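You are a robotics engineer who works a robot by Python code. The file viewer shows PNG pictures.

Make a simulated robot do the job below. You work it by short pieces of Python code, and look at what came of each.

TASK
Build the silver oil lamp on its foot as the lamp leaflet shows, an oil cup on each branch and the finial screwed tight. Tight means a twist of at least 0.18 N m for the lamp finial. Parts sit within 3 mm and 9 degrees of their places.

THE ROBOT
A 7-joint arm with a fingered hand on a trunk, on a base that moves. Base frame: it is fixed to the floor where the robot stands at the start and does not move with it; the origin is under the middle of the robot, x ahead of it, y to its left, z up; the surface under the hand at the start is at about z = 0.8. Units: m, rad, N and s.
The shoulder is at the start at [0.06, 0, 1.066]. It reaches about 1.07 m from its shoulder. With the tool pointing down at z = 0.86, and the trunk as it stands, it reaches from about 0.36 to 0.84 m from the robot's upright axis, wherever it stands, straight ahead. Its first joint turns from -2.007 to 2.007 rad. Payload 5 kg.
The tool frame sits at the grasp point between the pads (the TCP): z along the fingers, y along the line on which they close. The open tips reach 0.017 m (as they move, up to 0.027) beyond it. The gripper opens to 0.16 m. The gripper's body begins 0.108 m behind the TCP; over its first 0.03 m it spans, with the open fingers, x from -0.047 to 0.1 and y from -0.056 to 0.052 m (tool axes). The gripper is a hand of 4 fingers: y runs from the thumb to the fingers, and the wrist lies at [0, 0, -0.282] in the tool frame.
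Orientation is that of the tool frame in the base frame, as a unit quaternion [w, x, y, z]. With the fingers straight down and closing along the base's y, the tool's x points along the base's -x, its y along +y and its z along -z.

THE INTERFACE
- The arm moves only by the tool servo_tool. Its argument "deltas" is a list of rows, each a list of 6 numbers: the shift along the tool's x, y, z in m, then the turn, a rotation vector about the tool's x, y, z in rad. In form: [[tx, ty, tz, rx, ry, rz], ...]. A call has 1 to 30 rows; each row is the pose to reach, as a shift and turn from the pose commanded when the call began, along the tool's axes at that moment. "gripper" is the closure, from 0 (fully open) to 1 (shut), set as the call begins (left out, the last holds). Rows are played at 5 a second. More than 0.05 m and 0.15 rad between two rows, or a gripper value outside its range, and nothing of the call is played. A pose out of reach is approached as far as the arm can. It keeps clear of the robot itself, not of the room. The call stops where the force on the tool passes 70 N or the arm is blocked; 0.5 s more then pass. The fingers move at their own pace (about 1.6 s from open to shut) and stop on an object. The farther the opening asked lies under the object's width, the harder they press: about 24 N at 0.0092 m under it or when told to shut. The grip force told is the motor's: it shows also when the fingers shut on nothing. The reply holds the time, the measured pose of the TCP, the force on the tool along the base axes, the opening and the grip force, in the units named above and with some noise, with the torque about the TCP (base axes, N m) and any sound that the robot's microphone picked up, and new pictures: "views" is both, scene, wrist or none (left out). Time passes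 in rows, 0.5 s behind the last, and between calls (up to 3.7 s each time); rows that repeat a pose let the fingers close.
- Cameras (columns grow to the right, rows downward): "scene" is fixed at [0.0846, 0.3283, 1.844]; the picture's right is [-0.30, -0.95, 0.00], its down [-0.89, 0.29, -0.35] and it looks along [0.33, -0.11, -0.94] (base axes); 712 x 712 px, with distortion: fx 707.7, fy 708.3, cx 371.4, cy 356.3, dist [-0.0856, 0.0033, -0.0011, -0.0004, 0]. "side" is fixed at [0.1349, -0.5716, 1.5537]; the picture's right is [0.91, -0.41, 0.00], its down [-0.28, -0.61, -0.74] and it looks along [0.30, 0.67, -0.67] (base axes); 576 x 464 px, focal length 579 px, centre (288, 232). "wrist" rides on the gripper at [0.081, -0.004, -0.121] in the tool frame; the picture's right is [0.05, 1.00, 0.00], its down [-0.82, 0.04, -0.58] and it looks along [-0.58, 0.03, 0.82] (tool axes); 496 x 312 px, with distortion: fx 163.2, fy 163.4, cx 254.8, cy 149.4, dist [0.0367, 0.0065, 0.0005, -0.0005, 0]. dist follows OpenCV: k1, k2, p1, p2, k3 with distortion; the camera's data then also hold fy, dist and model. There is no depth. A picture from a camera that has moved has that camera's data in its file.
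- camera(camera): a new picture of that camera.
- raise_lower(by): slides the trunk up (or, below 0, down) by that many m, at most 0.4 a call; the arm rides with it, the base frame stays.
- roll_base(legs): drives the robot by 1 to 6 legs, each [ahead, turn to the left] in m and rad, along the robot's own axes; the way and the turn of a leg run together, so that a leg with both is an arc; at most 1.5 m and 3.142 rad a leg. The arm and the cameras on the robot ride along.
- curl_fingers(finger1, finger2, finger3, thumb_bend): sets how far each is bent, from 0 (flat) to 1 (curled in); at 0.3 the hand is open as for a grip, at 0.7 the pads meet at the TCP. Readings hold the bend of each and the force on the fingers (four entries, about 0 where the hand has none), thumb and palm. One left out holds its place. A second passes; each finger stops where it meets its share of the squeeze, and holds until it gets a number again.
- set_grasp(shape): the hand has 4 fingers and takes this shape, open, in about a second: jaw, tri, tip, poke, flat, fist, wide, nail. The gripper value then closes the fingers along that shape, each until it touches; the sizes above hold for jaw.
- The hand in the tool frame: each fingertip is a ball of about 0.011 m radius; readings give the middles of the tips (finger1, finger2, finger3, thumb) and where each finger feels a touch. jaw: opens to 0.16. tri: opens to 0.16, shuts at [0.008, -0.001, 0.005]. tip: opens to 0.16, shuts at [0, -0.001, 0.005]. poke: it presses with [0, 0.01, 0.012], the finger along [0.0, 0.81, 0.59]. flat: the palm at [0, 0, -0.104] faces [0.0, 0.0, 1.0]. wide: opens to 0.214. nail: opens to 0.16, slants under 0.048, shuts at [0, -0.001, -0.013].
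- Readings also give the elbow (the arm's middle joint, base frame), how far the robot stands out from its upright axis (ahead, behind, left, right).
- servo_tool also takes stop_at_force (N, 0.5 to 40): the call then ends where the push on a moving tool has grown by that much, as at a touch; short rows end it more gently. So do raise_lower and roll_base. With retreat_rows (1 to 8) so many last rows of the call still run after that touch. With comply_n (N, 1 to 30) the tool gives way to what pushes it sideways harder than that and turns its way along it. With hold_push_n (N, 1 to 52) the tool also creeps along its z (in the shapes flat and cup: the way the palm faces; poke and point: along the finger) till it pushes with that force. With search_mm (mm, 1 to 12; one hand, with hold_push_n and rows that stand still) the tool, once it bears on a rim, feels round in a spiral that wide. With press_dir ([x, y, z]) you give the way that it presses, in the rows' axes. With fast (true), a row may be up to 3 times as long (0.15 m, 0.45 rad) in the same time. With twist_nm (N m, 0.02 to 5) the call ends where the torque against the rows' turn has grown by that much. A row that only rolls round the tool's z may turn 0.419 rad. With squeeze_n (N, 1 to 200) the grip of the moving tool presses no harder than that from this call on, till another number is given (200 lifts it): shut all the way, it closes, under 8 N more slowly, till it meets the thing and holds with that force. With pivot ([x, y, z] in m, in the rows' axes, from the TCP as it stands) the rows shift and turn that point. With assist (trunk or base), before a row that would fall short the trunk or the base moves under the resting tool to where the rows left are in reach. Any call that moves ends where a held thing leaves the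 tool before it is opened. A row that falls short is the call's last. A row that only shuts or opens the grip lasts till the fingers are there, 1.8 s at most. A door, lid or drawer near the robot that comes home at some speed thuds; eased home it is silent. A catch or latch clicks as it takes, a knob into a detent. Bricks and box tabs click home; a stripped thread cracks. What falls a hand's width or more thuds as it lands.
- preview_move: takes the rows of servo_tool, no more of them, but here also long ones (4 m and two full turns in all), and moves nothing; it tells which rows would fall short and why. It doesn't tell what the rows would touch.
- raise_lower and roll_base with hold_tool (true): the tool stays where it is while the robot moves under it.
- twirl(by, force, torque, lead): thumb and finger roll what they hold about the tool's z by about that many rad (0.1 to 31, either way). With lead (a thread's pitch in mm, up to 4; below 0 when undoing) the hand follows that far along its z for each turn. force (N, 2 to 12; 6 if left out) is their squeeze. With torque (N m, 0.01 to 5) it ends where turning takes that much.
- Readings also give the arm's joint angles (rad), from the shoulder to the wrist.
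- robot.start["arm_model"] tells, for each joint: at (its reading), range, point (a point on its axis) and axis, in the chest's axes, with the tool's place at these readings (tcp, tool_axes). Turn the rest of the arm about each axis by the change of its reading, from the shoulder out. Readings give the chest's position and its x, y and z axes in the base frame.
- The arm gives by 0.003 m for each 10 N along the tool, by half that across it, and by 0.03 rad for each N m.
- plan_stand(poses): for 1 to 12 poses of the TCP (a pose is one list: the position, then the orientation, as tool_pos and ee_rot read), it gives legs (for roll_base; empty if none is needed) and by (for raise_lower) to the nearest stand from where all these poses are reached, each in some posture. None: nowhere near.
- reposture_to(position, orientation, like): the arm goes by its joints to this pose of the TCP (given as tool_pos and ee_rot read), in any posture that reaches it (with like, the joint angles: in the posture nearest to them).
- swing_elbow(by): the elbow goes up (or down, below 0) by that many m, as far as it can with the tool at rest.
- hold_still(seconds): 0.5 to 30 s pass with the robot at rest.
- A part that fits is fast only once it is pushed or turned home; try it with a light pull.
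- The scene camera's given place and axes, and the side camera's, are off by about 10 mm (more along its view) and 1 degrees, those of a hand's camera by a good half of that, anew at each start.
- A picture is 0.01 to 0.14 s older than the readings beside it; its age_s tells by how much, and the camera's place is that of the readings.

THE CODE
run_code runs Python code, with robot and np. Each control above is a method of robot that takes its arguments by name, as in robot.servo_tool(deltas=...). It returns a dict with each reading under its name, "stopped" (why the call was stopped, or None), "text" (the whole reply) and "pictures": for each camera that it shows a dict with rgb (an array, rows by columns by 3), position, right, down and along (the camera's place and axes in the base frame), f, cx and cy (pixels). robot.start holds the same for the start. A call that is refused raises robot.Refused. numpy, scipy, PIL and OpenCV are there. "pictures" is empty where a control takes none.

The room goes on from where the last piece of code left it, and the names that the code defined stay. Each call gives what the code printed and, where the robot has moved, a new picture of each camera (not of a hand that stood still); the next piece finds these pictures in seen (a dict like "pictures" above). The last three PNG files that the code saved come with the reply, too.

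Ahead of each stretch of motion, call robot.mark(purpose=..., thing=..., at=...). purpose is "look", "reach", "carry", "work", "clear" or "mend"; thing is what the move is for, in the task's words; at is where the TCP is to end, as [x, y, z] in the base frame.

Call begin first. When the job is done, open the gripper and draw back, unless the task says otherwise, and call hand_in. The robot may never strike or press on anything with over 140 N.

Request:
begin()

```text
The code runs in /workdir/runs/start0.
time: 0.0
tool_pos: [0.5933, 0.0956, 1.0634]
ee_rot: [-0.001, 0.0, 1.0, 0.0]
contact_force: [0.3, 0.4, -0.1]
moment: [0.01, 0.03, 0.02]
grip_width: 0.1597
gripper_force: 0.1
shape: jaw
bend: [0.3, 0.3, 0.3, 0.3]
finger forces: [0.1, 0.1, 0.0, 0.0, 0.0, 0.0]
fingertips: [[0.0299, 0.0903, 0.0062], [-0.0001, 0.0901, 0.0074], [-0.0299, 0.0896, 0.0073], [0.0005, -0.0915, 0.0045]]
joint angles: [-0.019, 0.312, 0.201, 1.564, -0.504, 1.513, -1.784]
elbow: [0.2172, 0.0099, 1.4221]
trunk travel left (down, up): [-0.675, 0.315]
robot x, y, heading: [-0.0026, 0.0006, 0.002]
stands out: [0.647, 0.302, 0.345, 0.345]
chest position: [0.0004, -0.0001, 1.0657]
chest axes: [[1.0, 0.0, -0.0001], [0.0, 1.0, -0.0001], [0.0001, 0.0001, 1.0]]
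at 0 s; pictures: scene, wrist, side
```

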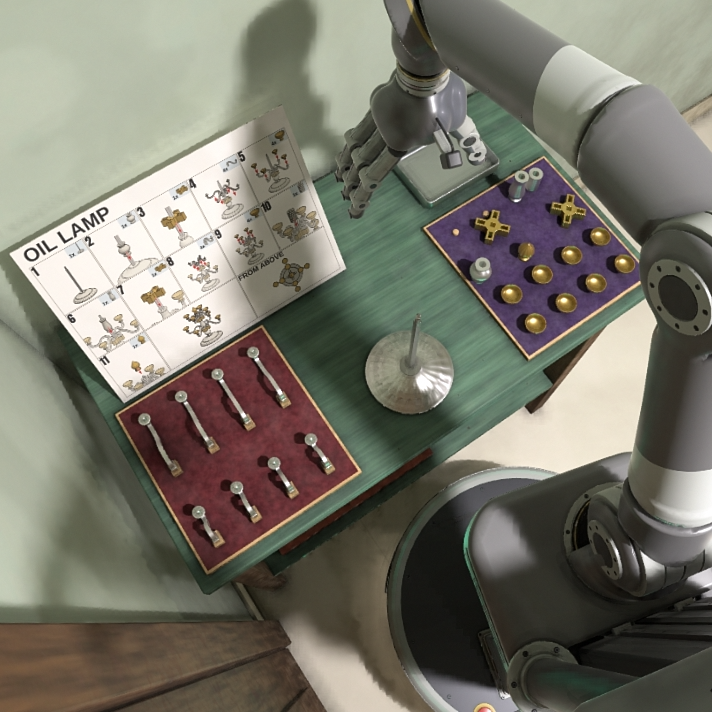

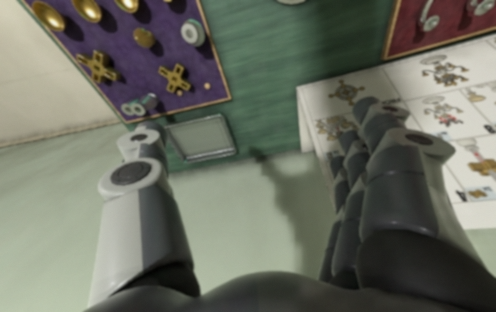

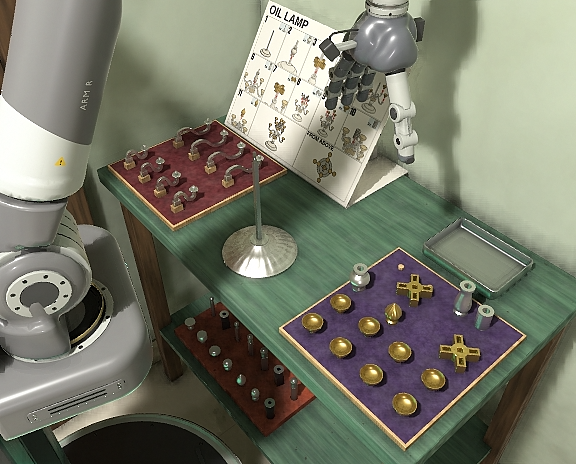

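```python
import cv2, json
from PIL import Image
print(robot.start.keys())
print(robot.start['arm_model'])
P=robot.start['pictures']
for k,v in P.items():
    print(k,{a:b for a,b in v.items() if a!='rgb'}, v['rgb'].shape)
def crop(img,x0,y0,x1,y1,s,name,interp=cv2.INTER_CUBIC):
    c=img[y0:y1,x0:x1]
    c=cv2.resize(c,None,fx=s,fy=s,interpolation=interp)
    Image.fromarray(c).save(name)
crop(P['scene']['rgb'],0,90,360,410,4,'a.png')
crop(P['side']['rgb'],220,0,420,220,6,'b.png')
```

```text
dict_keys(['stopped', 'text', 'time', 'tool_pos', 'ee_rot', 'contact_force', 'moment', 'grip_width', 'gripper_force', 'shape', 'bend', 'finger forces', 'fingertips', 'joint angles', 'elbow', 'trunk travel left (down, up)', 'robot x, y, heading', 'stands out', 'chest position', 'chest axes', 'pictures', 'arm_model'])
{'at': [-0.0185, 0.31154, 0.20001, 1.56329, -0.50475, 1.51303, -1.7839], 'range': [[-1.95477, 1.95477], [-0.31416, 2.70526], [-2.56563, 2.56563], [0.03491, 2.56563], [-2.86234, 2.86234], [-2.86234, 2.86234], [-3.00197, 3.00197]], 'point': [[0.0599, -0.0001, -0.0999], [0.0599, -0.0001, 0.0001], [0.0955, 0.0006, 0.1105], [0.2152, 0.0106, 0.3565], [0.3442, 0.038, 0.3573], [0.5932, 0.0957, 0.2789], [0.5932, 0.0957, 0.2089]], 'axis': [[0.0001, 0.0001, -1.0], [-0.0186, 0.9998, 0.0001], [0.3065, 0.0056, 0.9519], [-0.2073, 0.9764, 0.061], [0.9313, 0.2161, -0.2932], [0.1833, 0.8464, -0.5], [0.0003, 0.0001, -1.0]], 'slides': [False, False, False, False, False, False, False], 'tcp': [0.5933, 0.0958, -0.0028], 'tool_axes': [[-1.0, 0.0001, -0.0003], [0.0001, 1.0, 0.0001], [0.0003, 0.0001, -1.0]]}
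scene {'position': array([0.0846, 0.3283, 1.844 ]), 'right': array([-0.3039, -0.9527,  0.    ]), 'down': array([-0.8937,  0.2851, -0.3463]), 'along': array([ 0.3299, -0.1053, -0.9381]), 'f': 707.7, 'cx': 371.4, 'cy': 356.3, 'fy': 708.3, 'dist': array([-0.0856,  0.0033, -0.0011, -0.0004,  0.    ]), 'model': 'radial', 'age_s': 0.087} (712, 712, 3)
wrist {'position': array([0.5107, 0.0915, 1.1831]), 'right': array([-5.260e-02,  9.986e-01,  9.000e-04]), 'down': array([0.8154, 0.0424, 0.5774]), 'along': array([ 0.5765,  0.0311, -0.8165]), 'f': 163.2, 'cx': 254.8, 'cy': 149.4, 'fy': 163.4, 'dist': array([ 0.0367,  0.0065,  0.0005, -0.0005,  0.    ]), 'model': 'radial', 'age_s': 0.043} (312, 496, 3)
side {'position': array([ 0.1349, -0.5716,  1.5537]), 'right': array([ 0.9117, -0.4108,  0.    ]), 'down': array([-0.2769, -0.6146, -0.7386]), 'along': array([ 0.3034,  0.6735, -0.6741]), 'f': 579.0, 'cx': 288.0, 'cy': 232.0, 'age_s': 0.126} (464, 576, 3)
at 0 s; pictures: a.png, b.png
```

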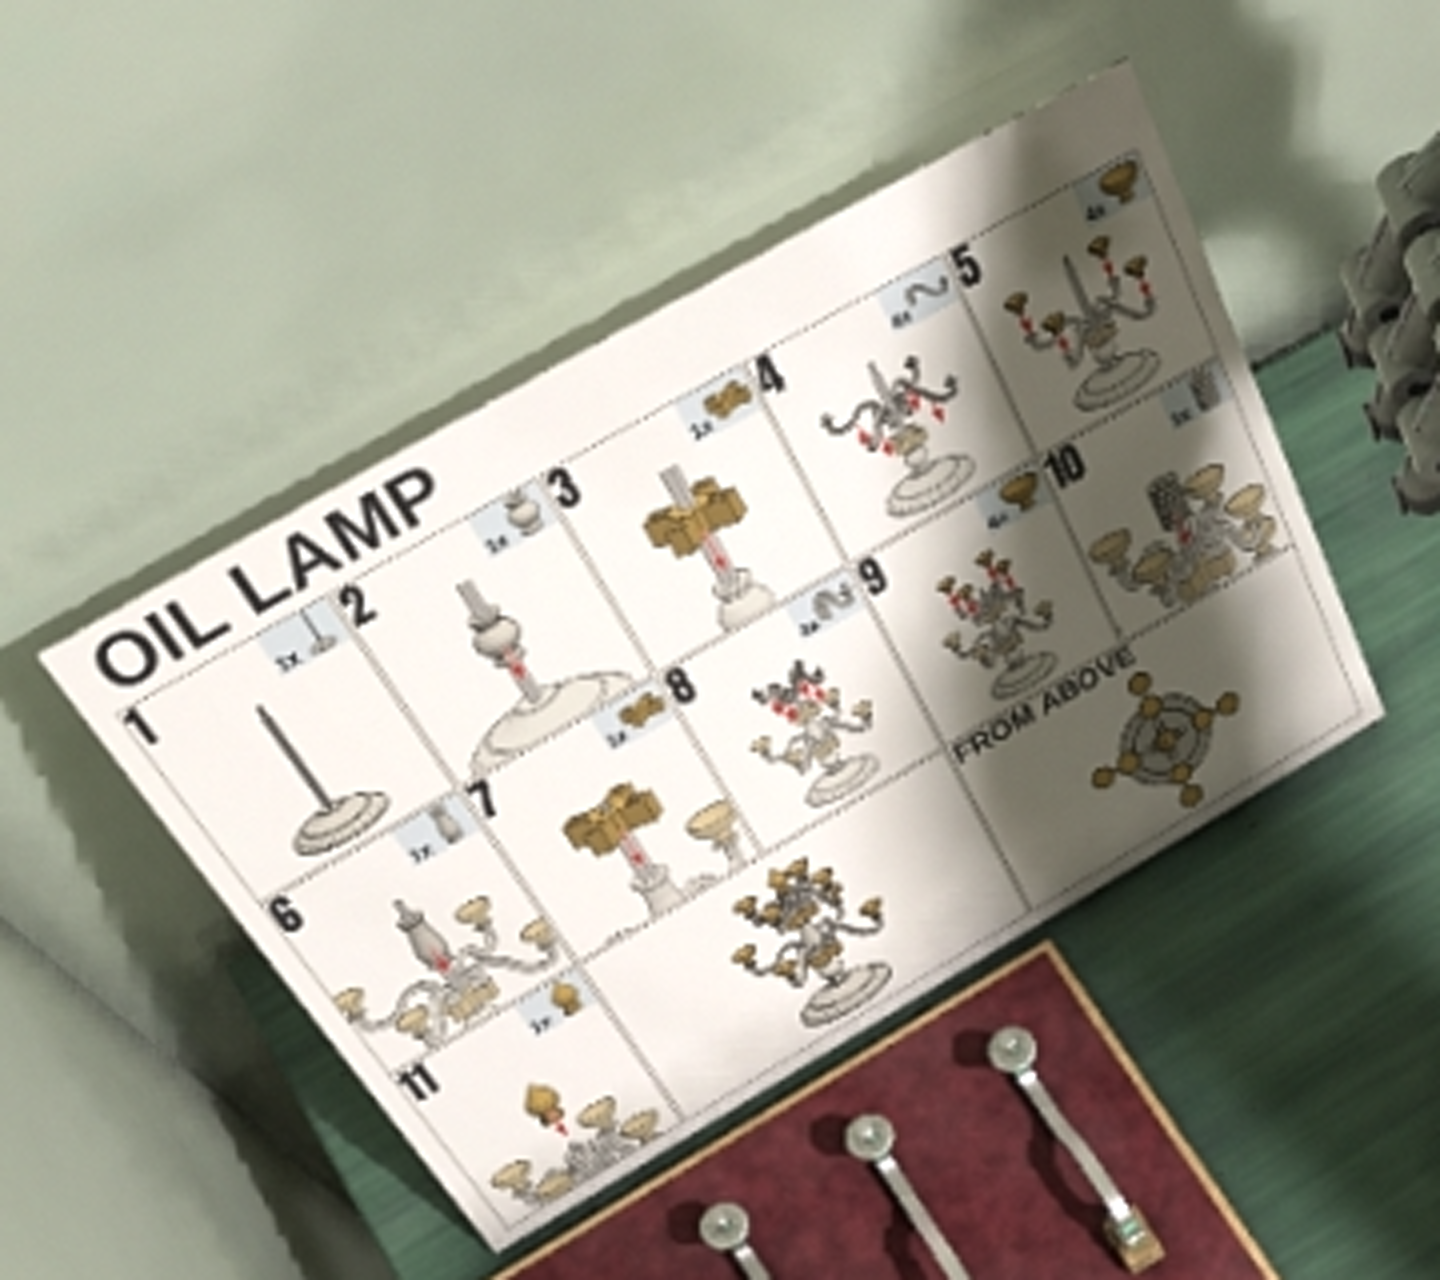

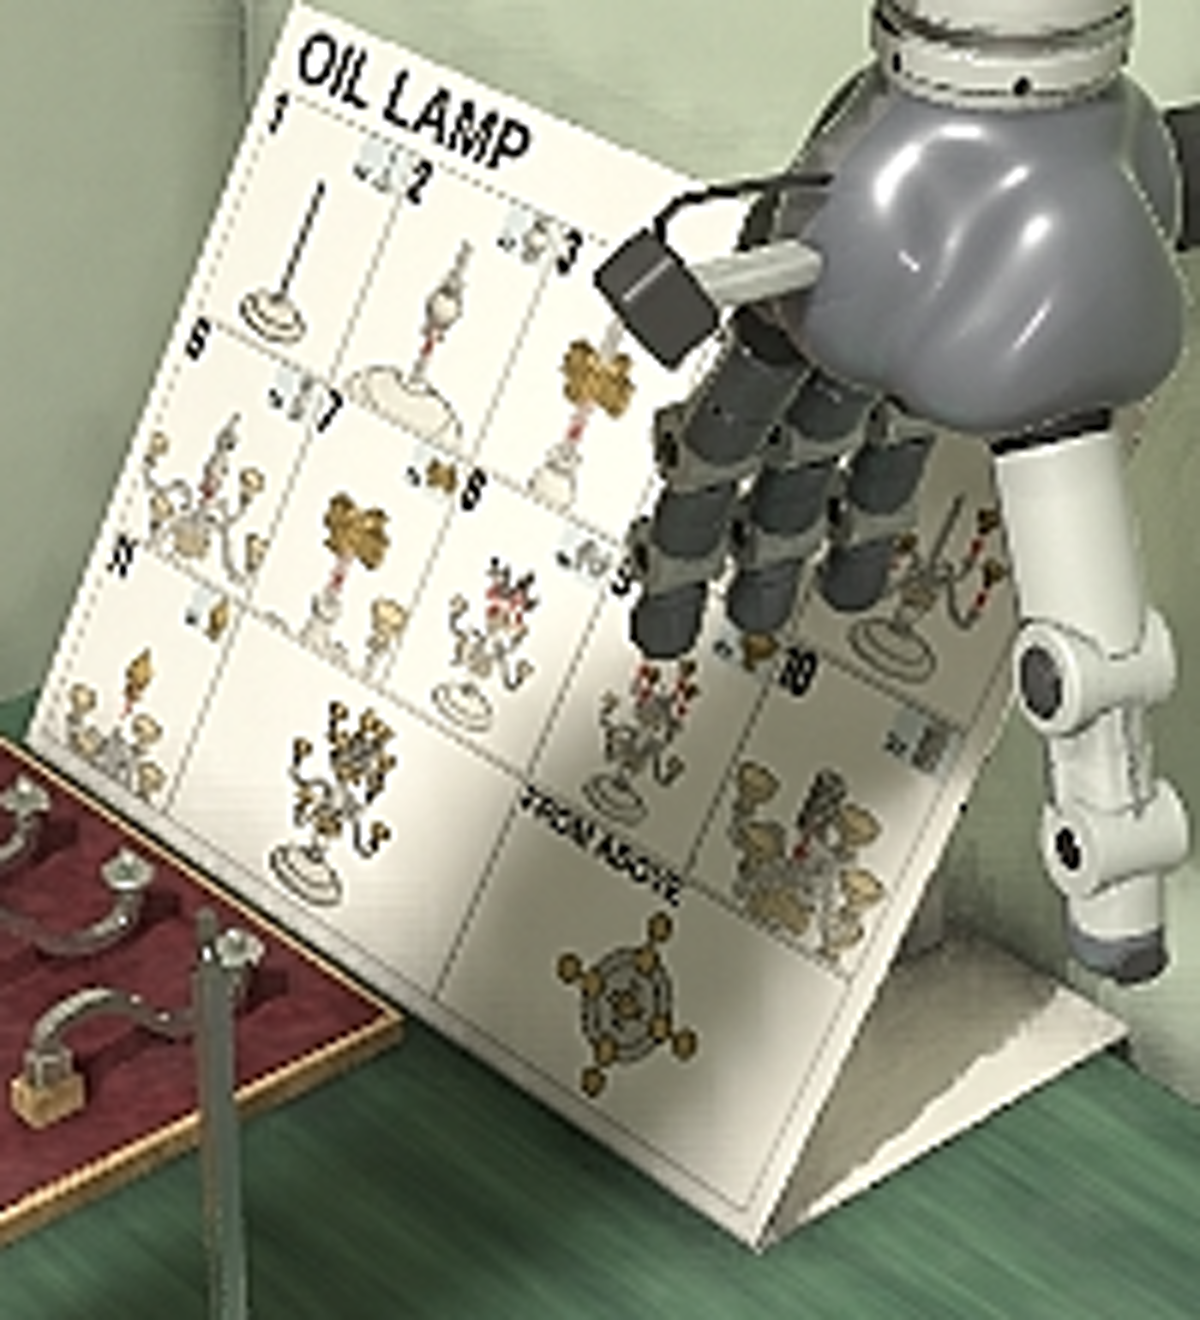

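```python
def grab(cam,n=8):
    ims=[]
    for i in range(n):
        r=robot.camera(camera=cam)
        p=r['pictures'][cam]
        ims.append(p['rgb'].astype(np.float32))
    q=dict(p); q['rgb']=np.clip(np.mean(ims,0)+0.5,0,255).astype(np.uint8); q['std']=np.std(ims,0).mean()
    return q
S0=grab('scene'); D0=grab('side'); W0=grab('wrist')
print(S0['std'],D0['std'],W0['std'])
crop(S0['rgb'],410,130,660,370,6,'a.png',cv2.INTER_LANCZOS4)
crop(D0['rgb'],270,230,540,455,5,'b.png',cv2.INTER_LANCZOS4)
crop(D0['rgb'],100,110,310,290,7,'c.png',cv2.INTER_LANCZOS4)
```

```text
0.7109683 0.6933611 5.2373056
at 0 s; pictures: a.png, b.png, c.png
```

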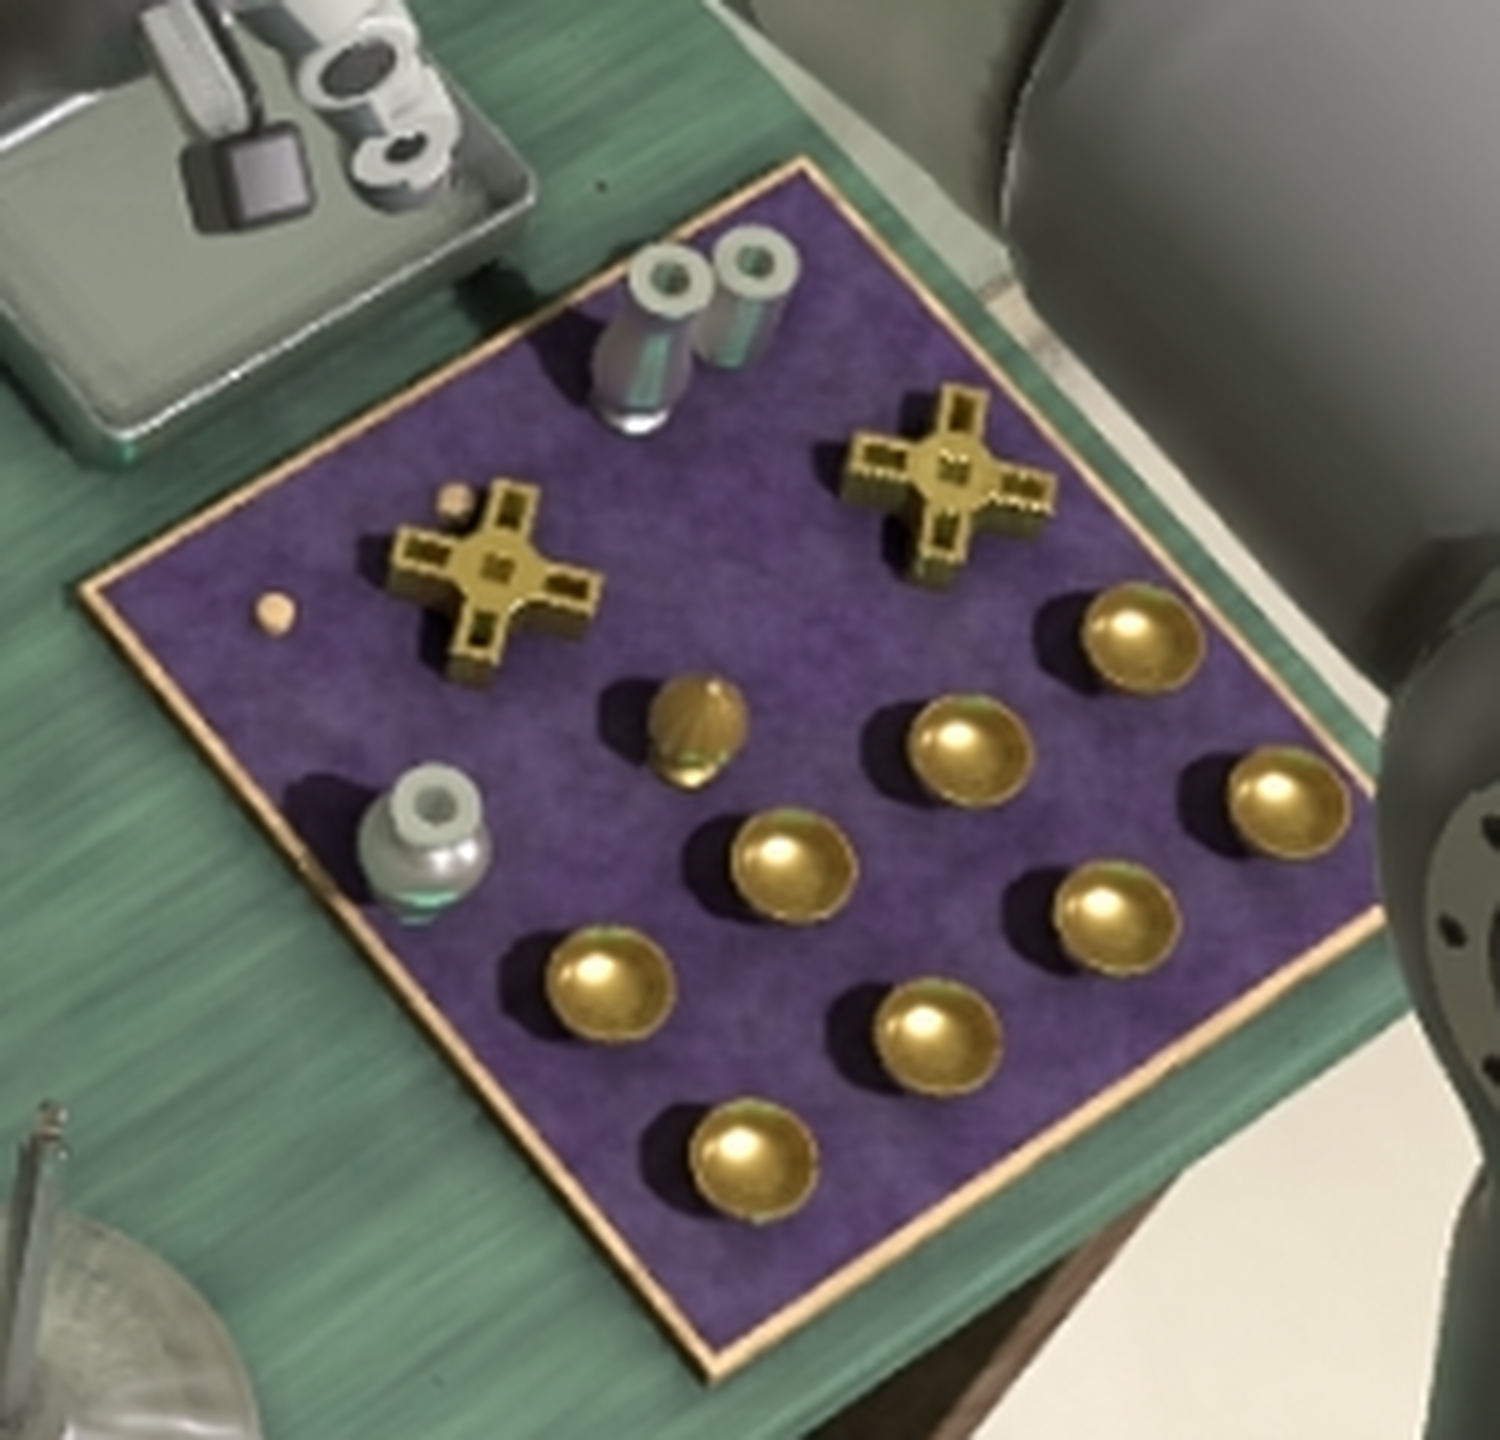

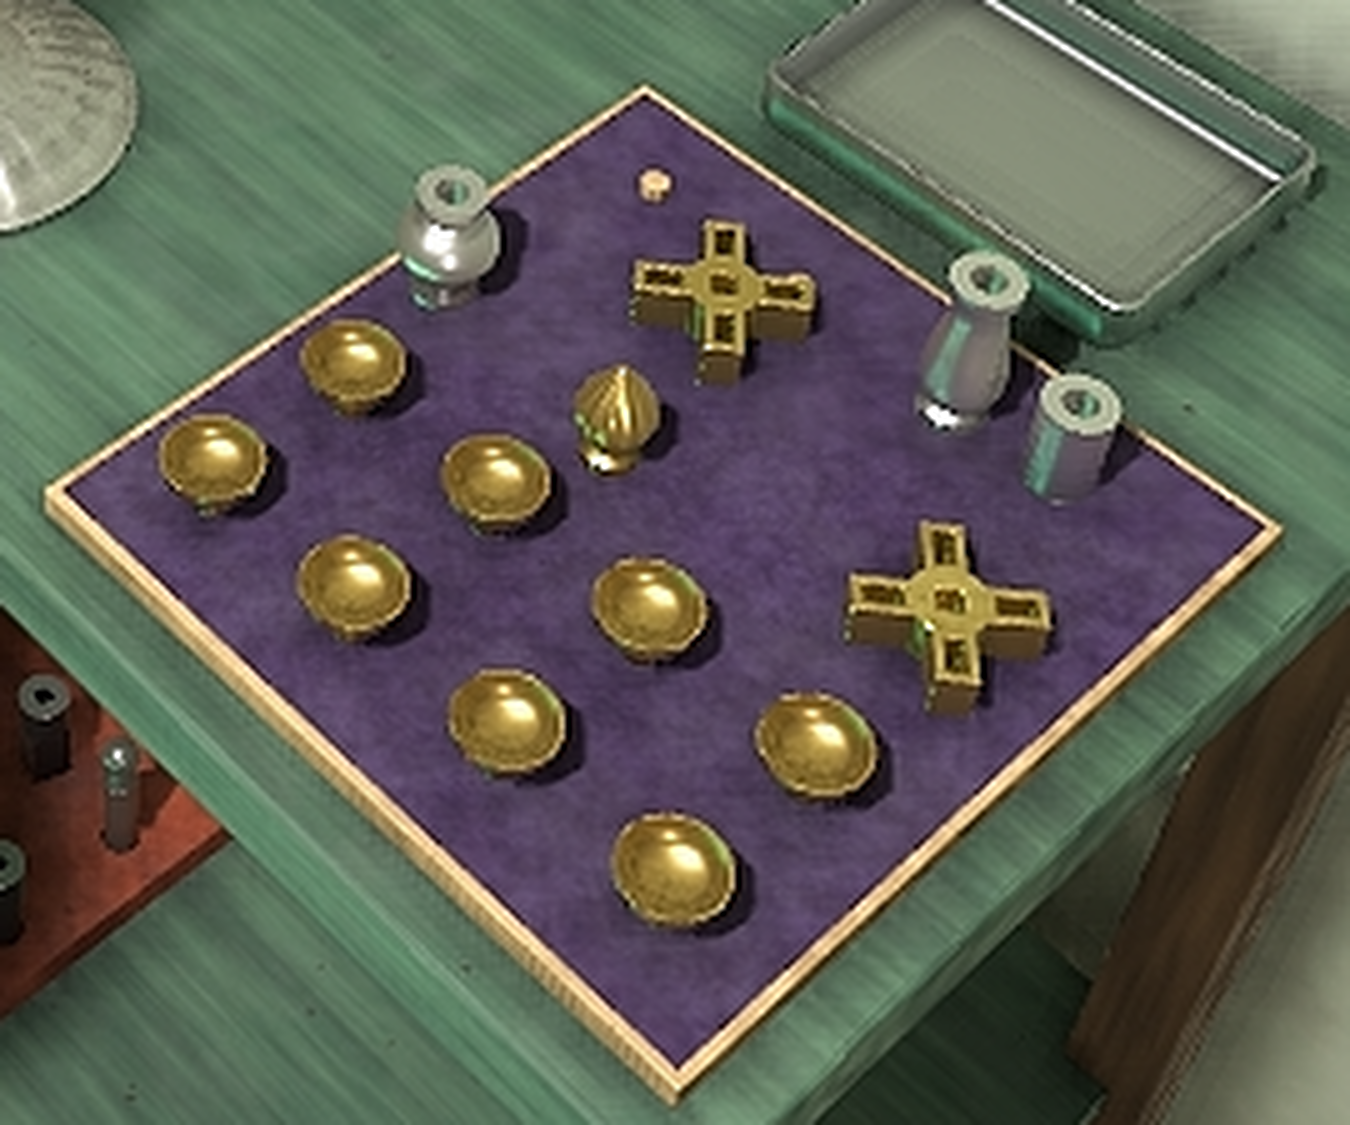

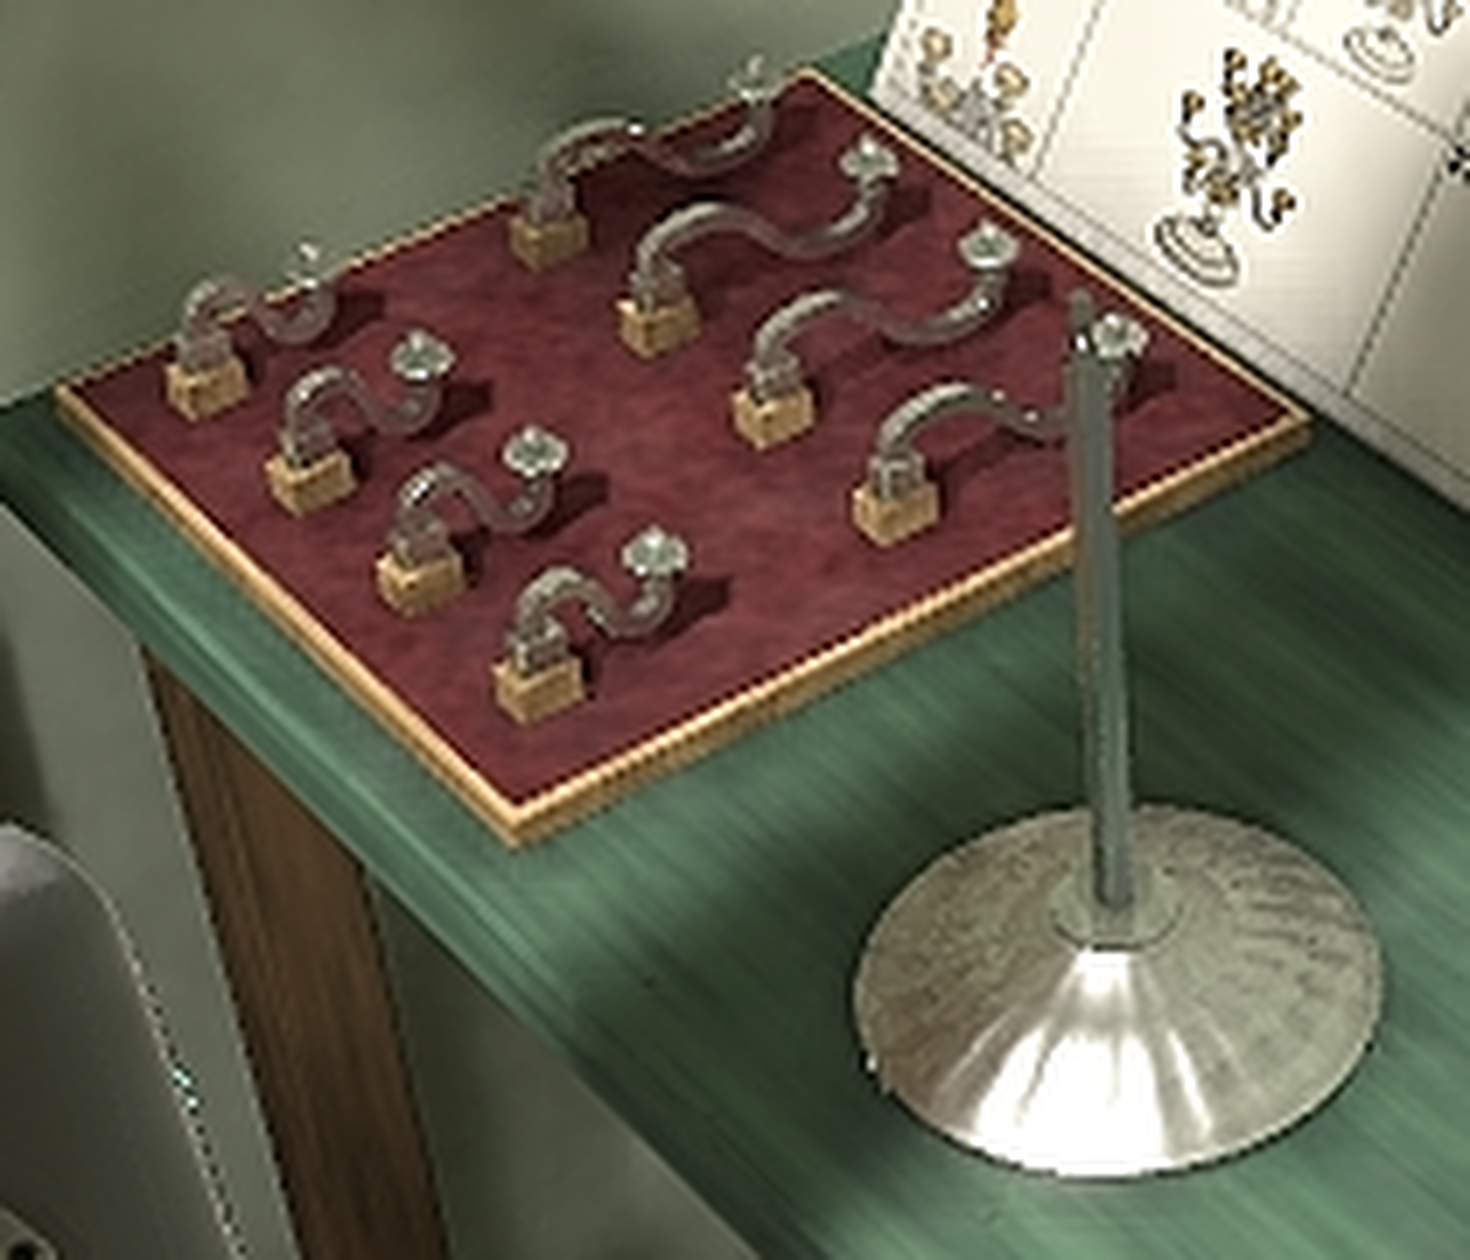

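```python
def undist_img(p,s=1):
    K=np.array([[p['f'],0,p['cx']],[0,p.get('fy',p['f']),p['cy']],[0,0,1]])
    return K
# leaflet corners in scene
def und(p,uv):
    K=undist_img(p); d=np.array(p.get('dist',np.zeros(5)),float)
    return cv2.undistortPoints(np.array(uv,float).reshape(-1,1,2),K,d).reshape(-1,2)
def dis(p,xy):
    K=undist_img(p); d=np.array(p.get('dist',np.zeros(5)),float)
    X=np.c_[xy,np.ones(len(xy))]
    return cv2.projectPoints(X,np.zeros(3),np.zeros(3),K,d)[0].reshape(-1,2)
def rect(p,cor,W,H):
    n=und(p,cor).astype(np.float32)
    Hm=cv2.getPerspectiveTransform(np.float32([[0,0],[W,0],[W,H],[0,H]]),n)
    g=np.stack(np.meshgrid(np.arange(W),np.arange(H)),-1).reshape(-1,1,2).astype(np.float32)
    xy=cv2.perspectiveTransform(g,Hm).reshape(-1,2).astype(float)
    d=np.array(p.get('dist',np.zeros(5)),float)
    r2=(xy**2).sum(1); x,y=xy.T
    k=1+d[0]*r2+d[1]*r2**2
    xd=x*k+2*d[2]*x*y+d[3]*(r2+2*x*x); yd=y*k+d[2]*(r2+2*y*y)+2*d[3]*x*y
    u=(xd*p['f']+p['cx']).reshape(H,W).astype(np.float32); v=(yd*p.get('fy',p['f'])+p['cy']).reshape(H,W).astype(np.float32)
    return cv2.remap(p['rgb'],u,v,cv2.INTER_LANCZOS4)
L=rect(S0,[[9.5,253],[282,104],[346,268],[124,403]],2400,1700)
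L=np.clip(L/np.maximum(cv2.GaussianBlur(cv2.dilate(L,np.ones((121,121),np.uint8)),(0,0),50),1)*245,0,255).astype(np.uint8)
Image.fromarray(L[150:1200,:1500]).save('a.png'); Image.fromarray(L[150:1200,900:]).save('b.png'); Image.fromarray(L[1100:,:]).save('c.png')
```

```text
at 0 s; pictures: a.png, b.png
```

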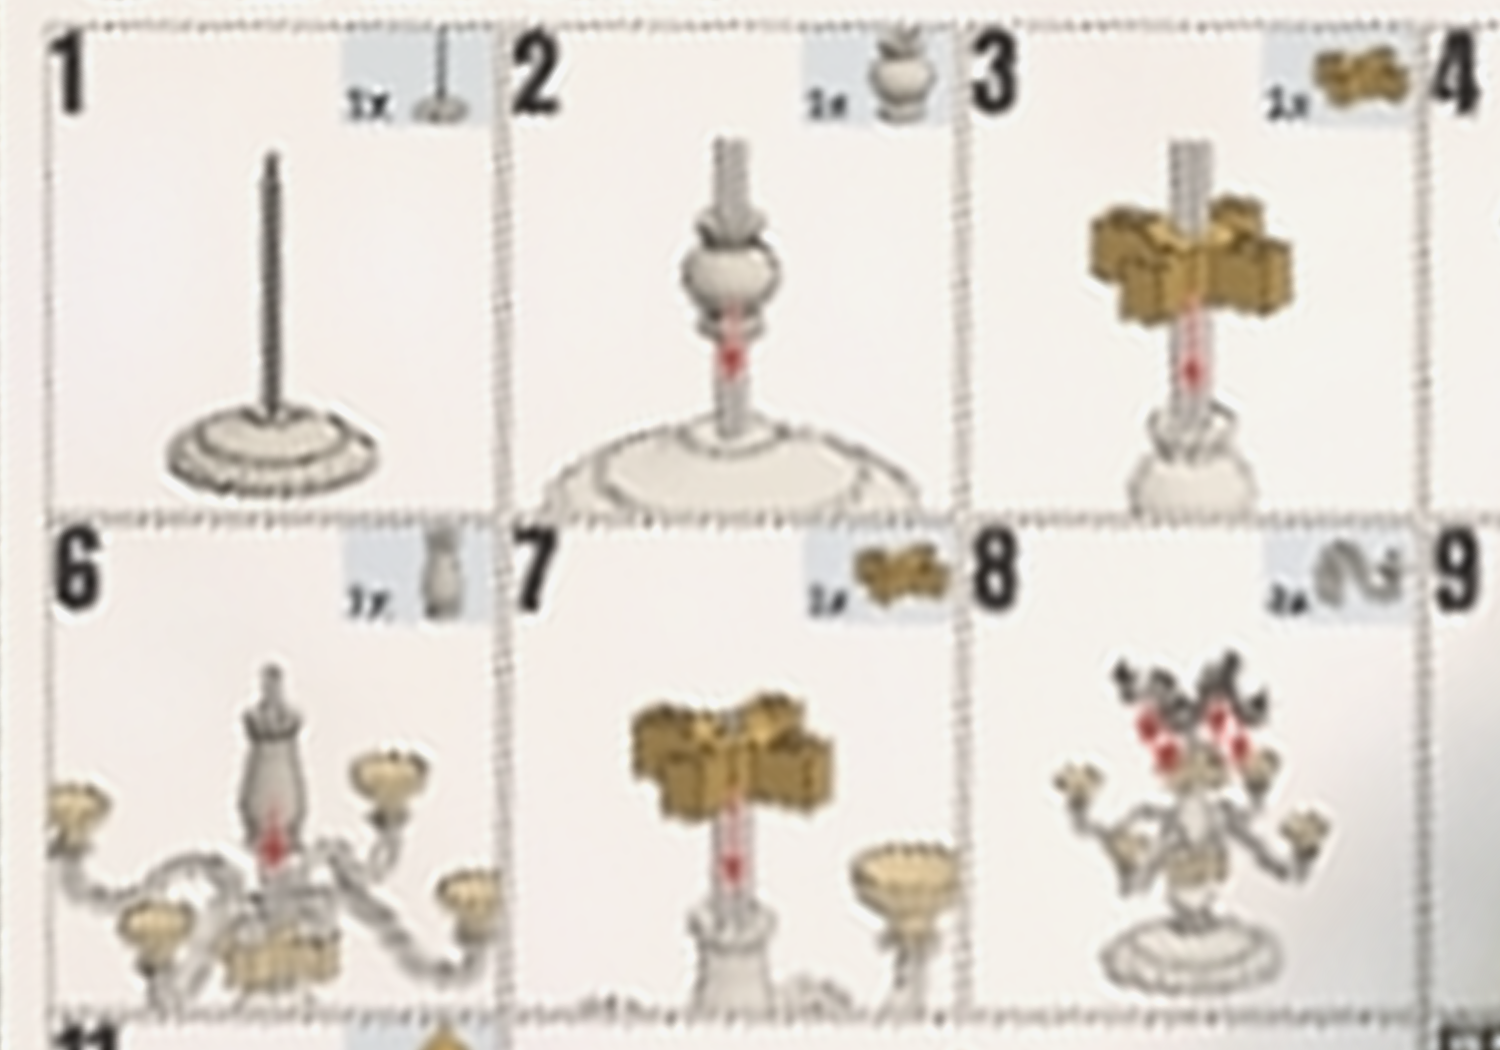

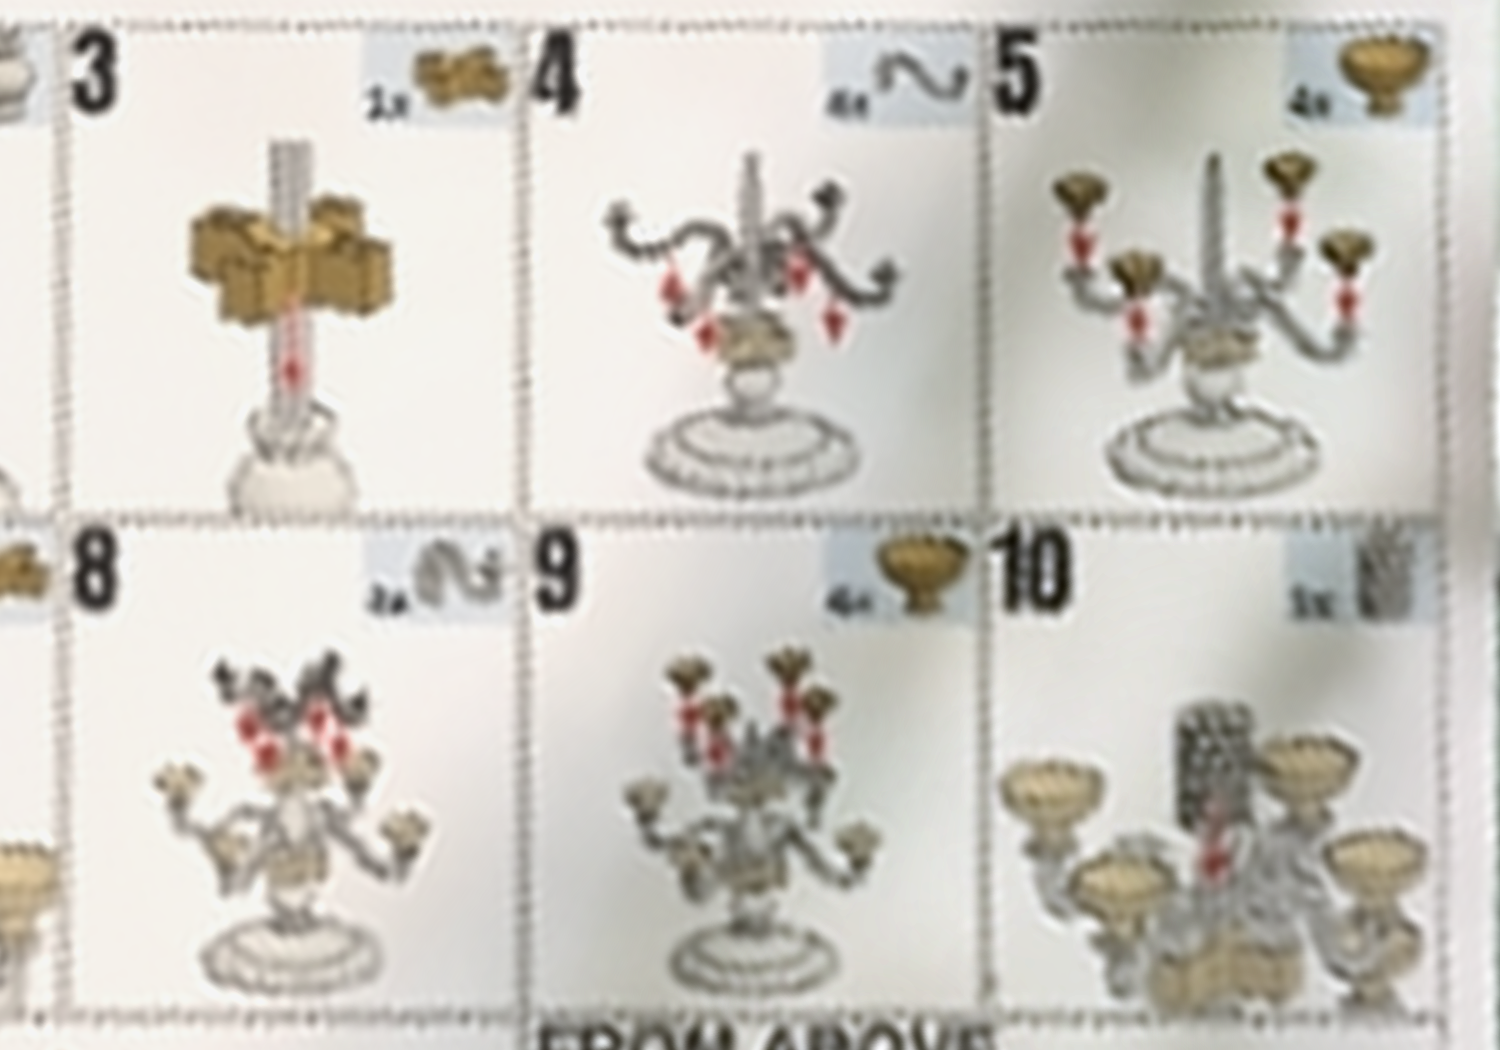

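```python
Image.fromarray(cv2.resize(L[1100:,:],None,fx=0.65,fy=0.65,interpolation=cv2.INTER_AREA)).save('a.png')
crop(S0['rgb'],105,315,370,585,5,'b.png',cv2.INTER_LANCZOS4)
crop(S0['rgb'],355,300,465,425,10,'c.png',cv2.INTER_LANCZOS4)
```

```text
at 0 s; pictures: a.png, b.png, c.png
```

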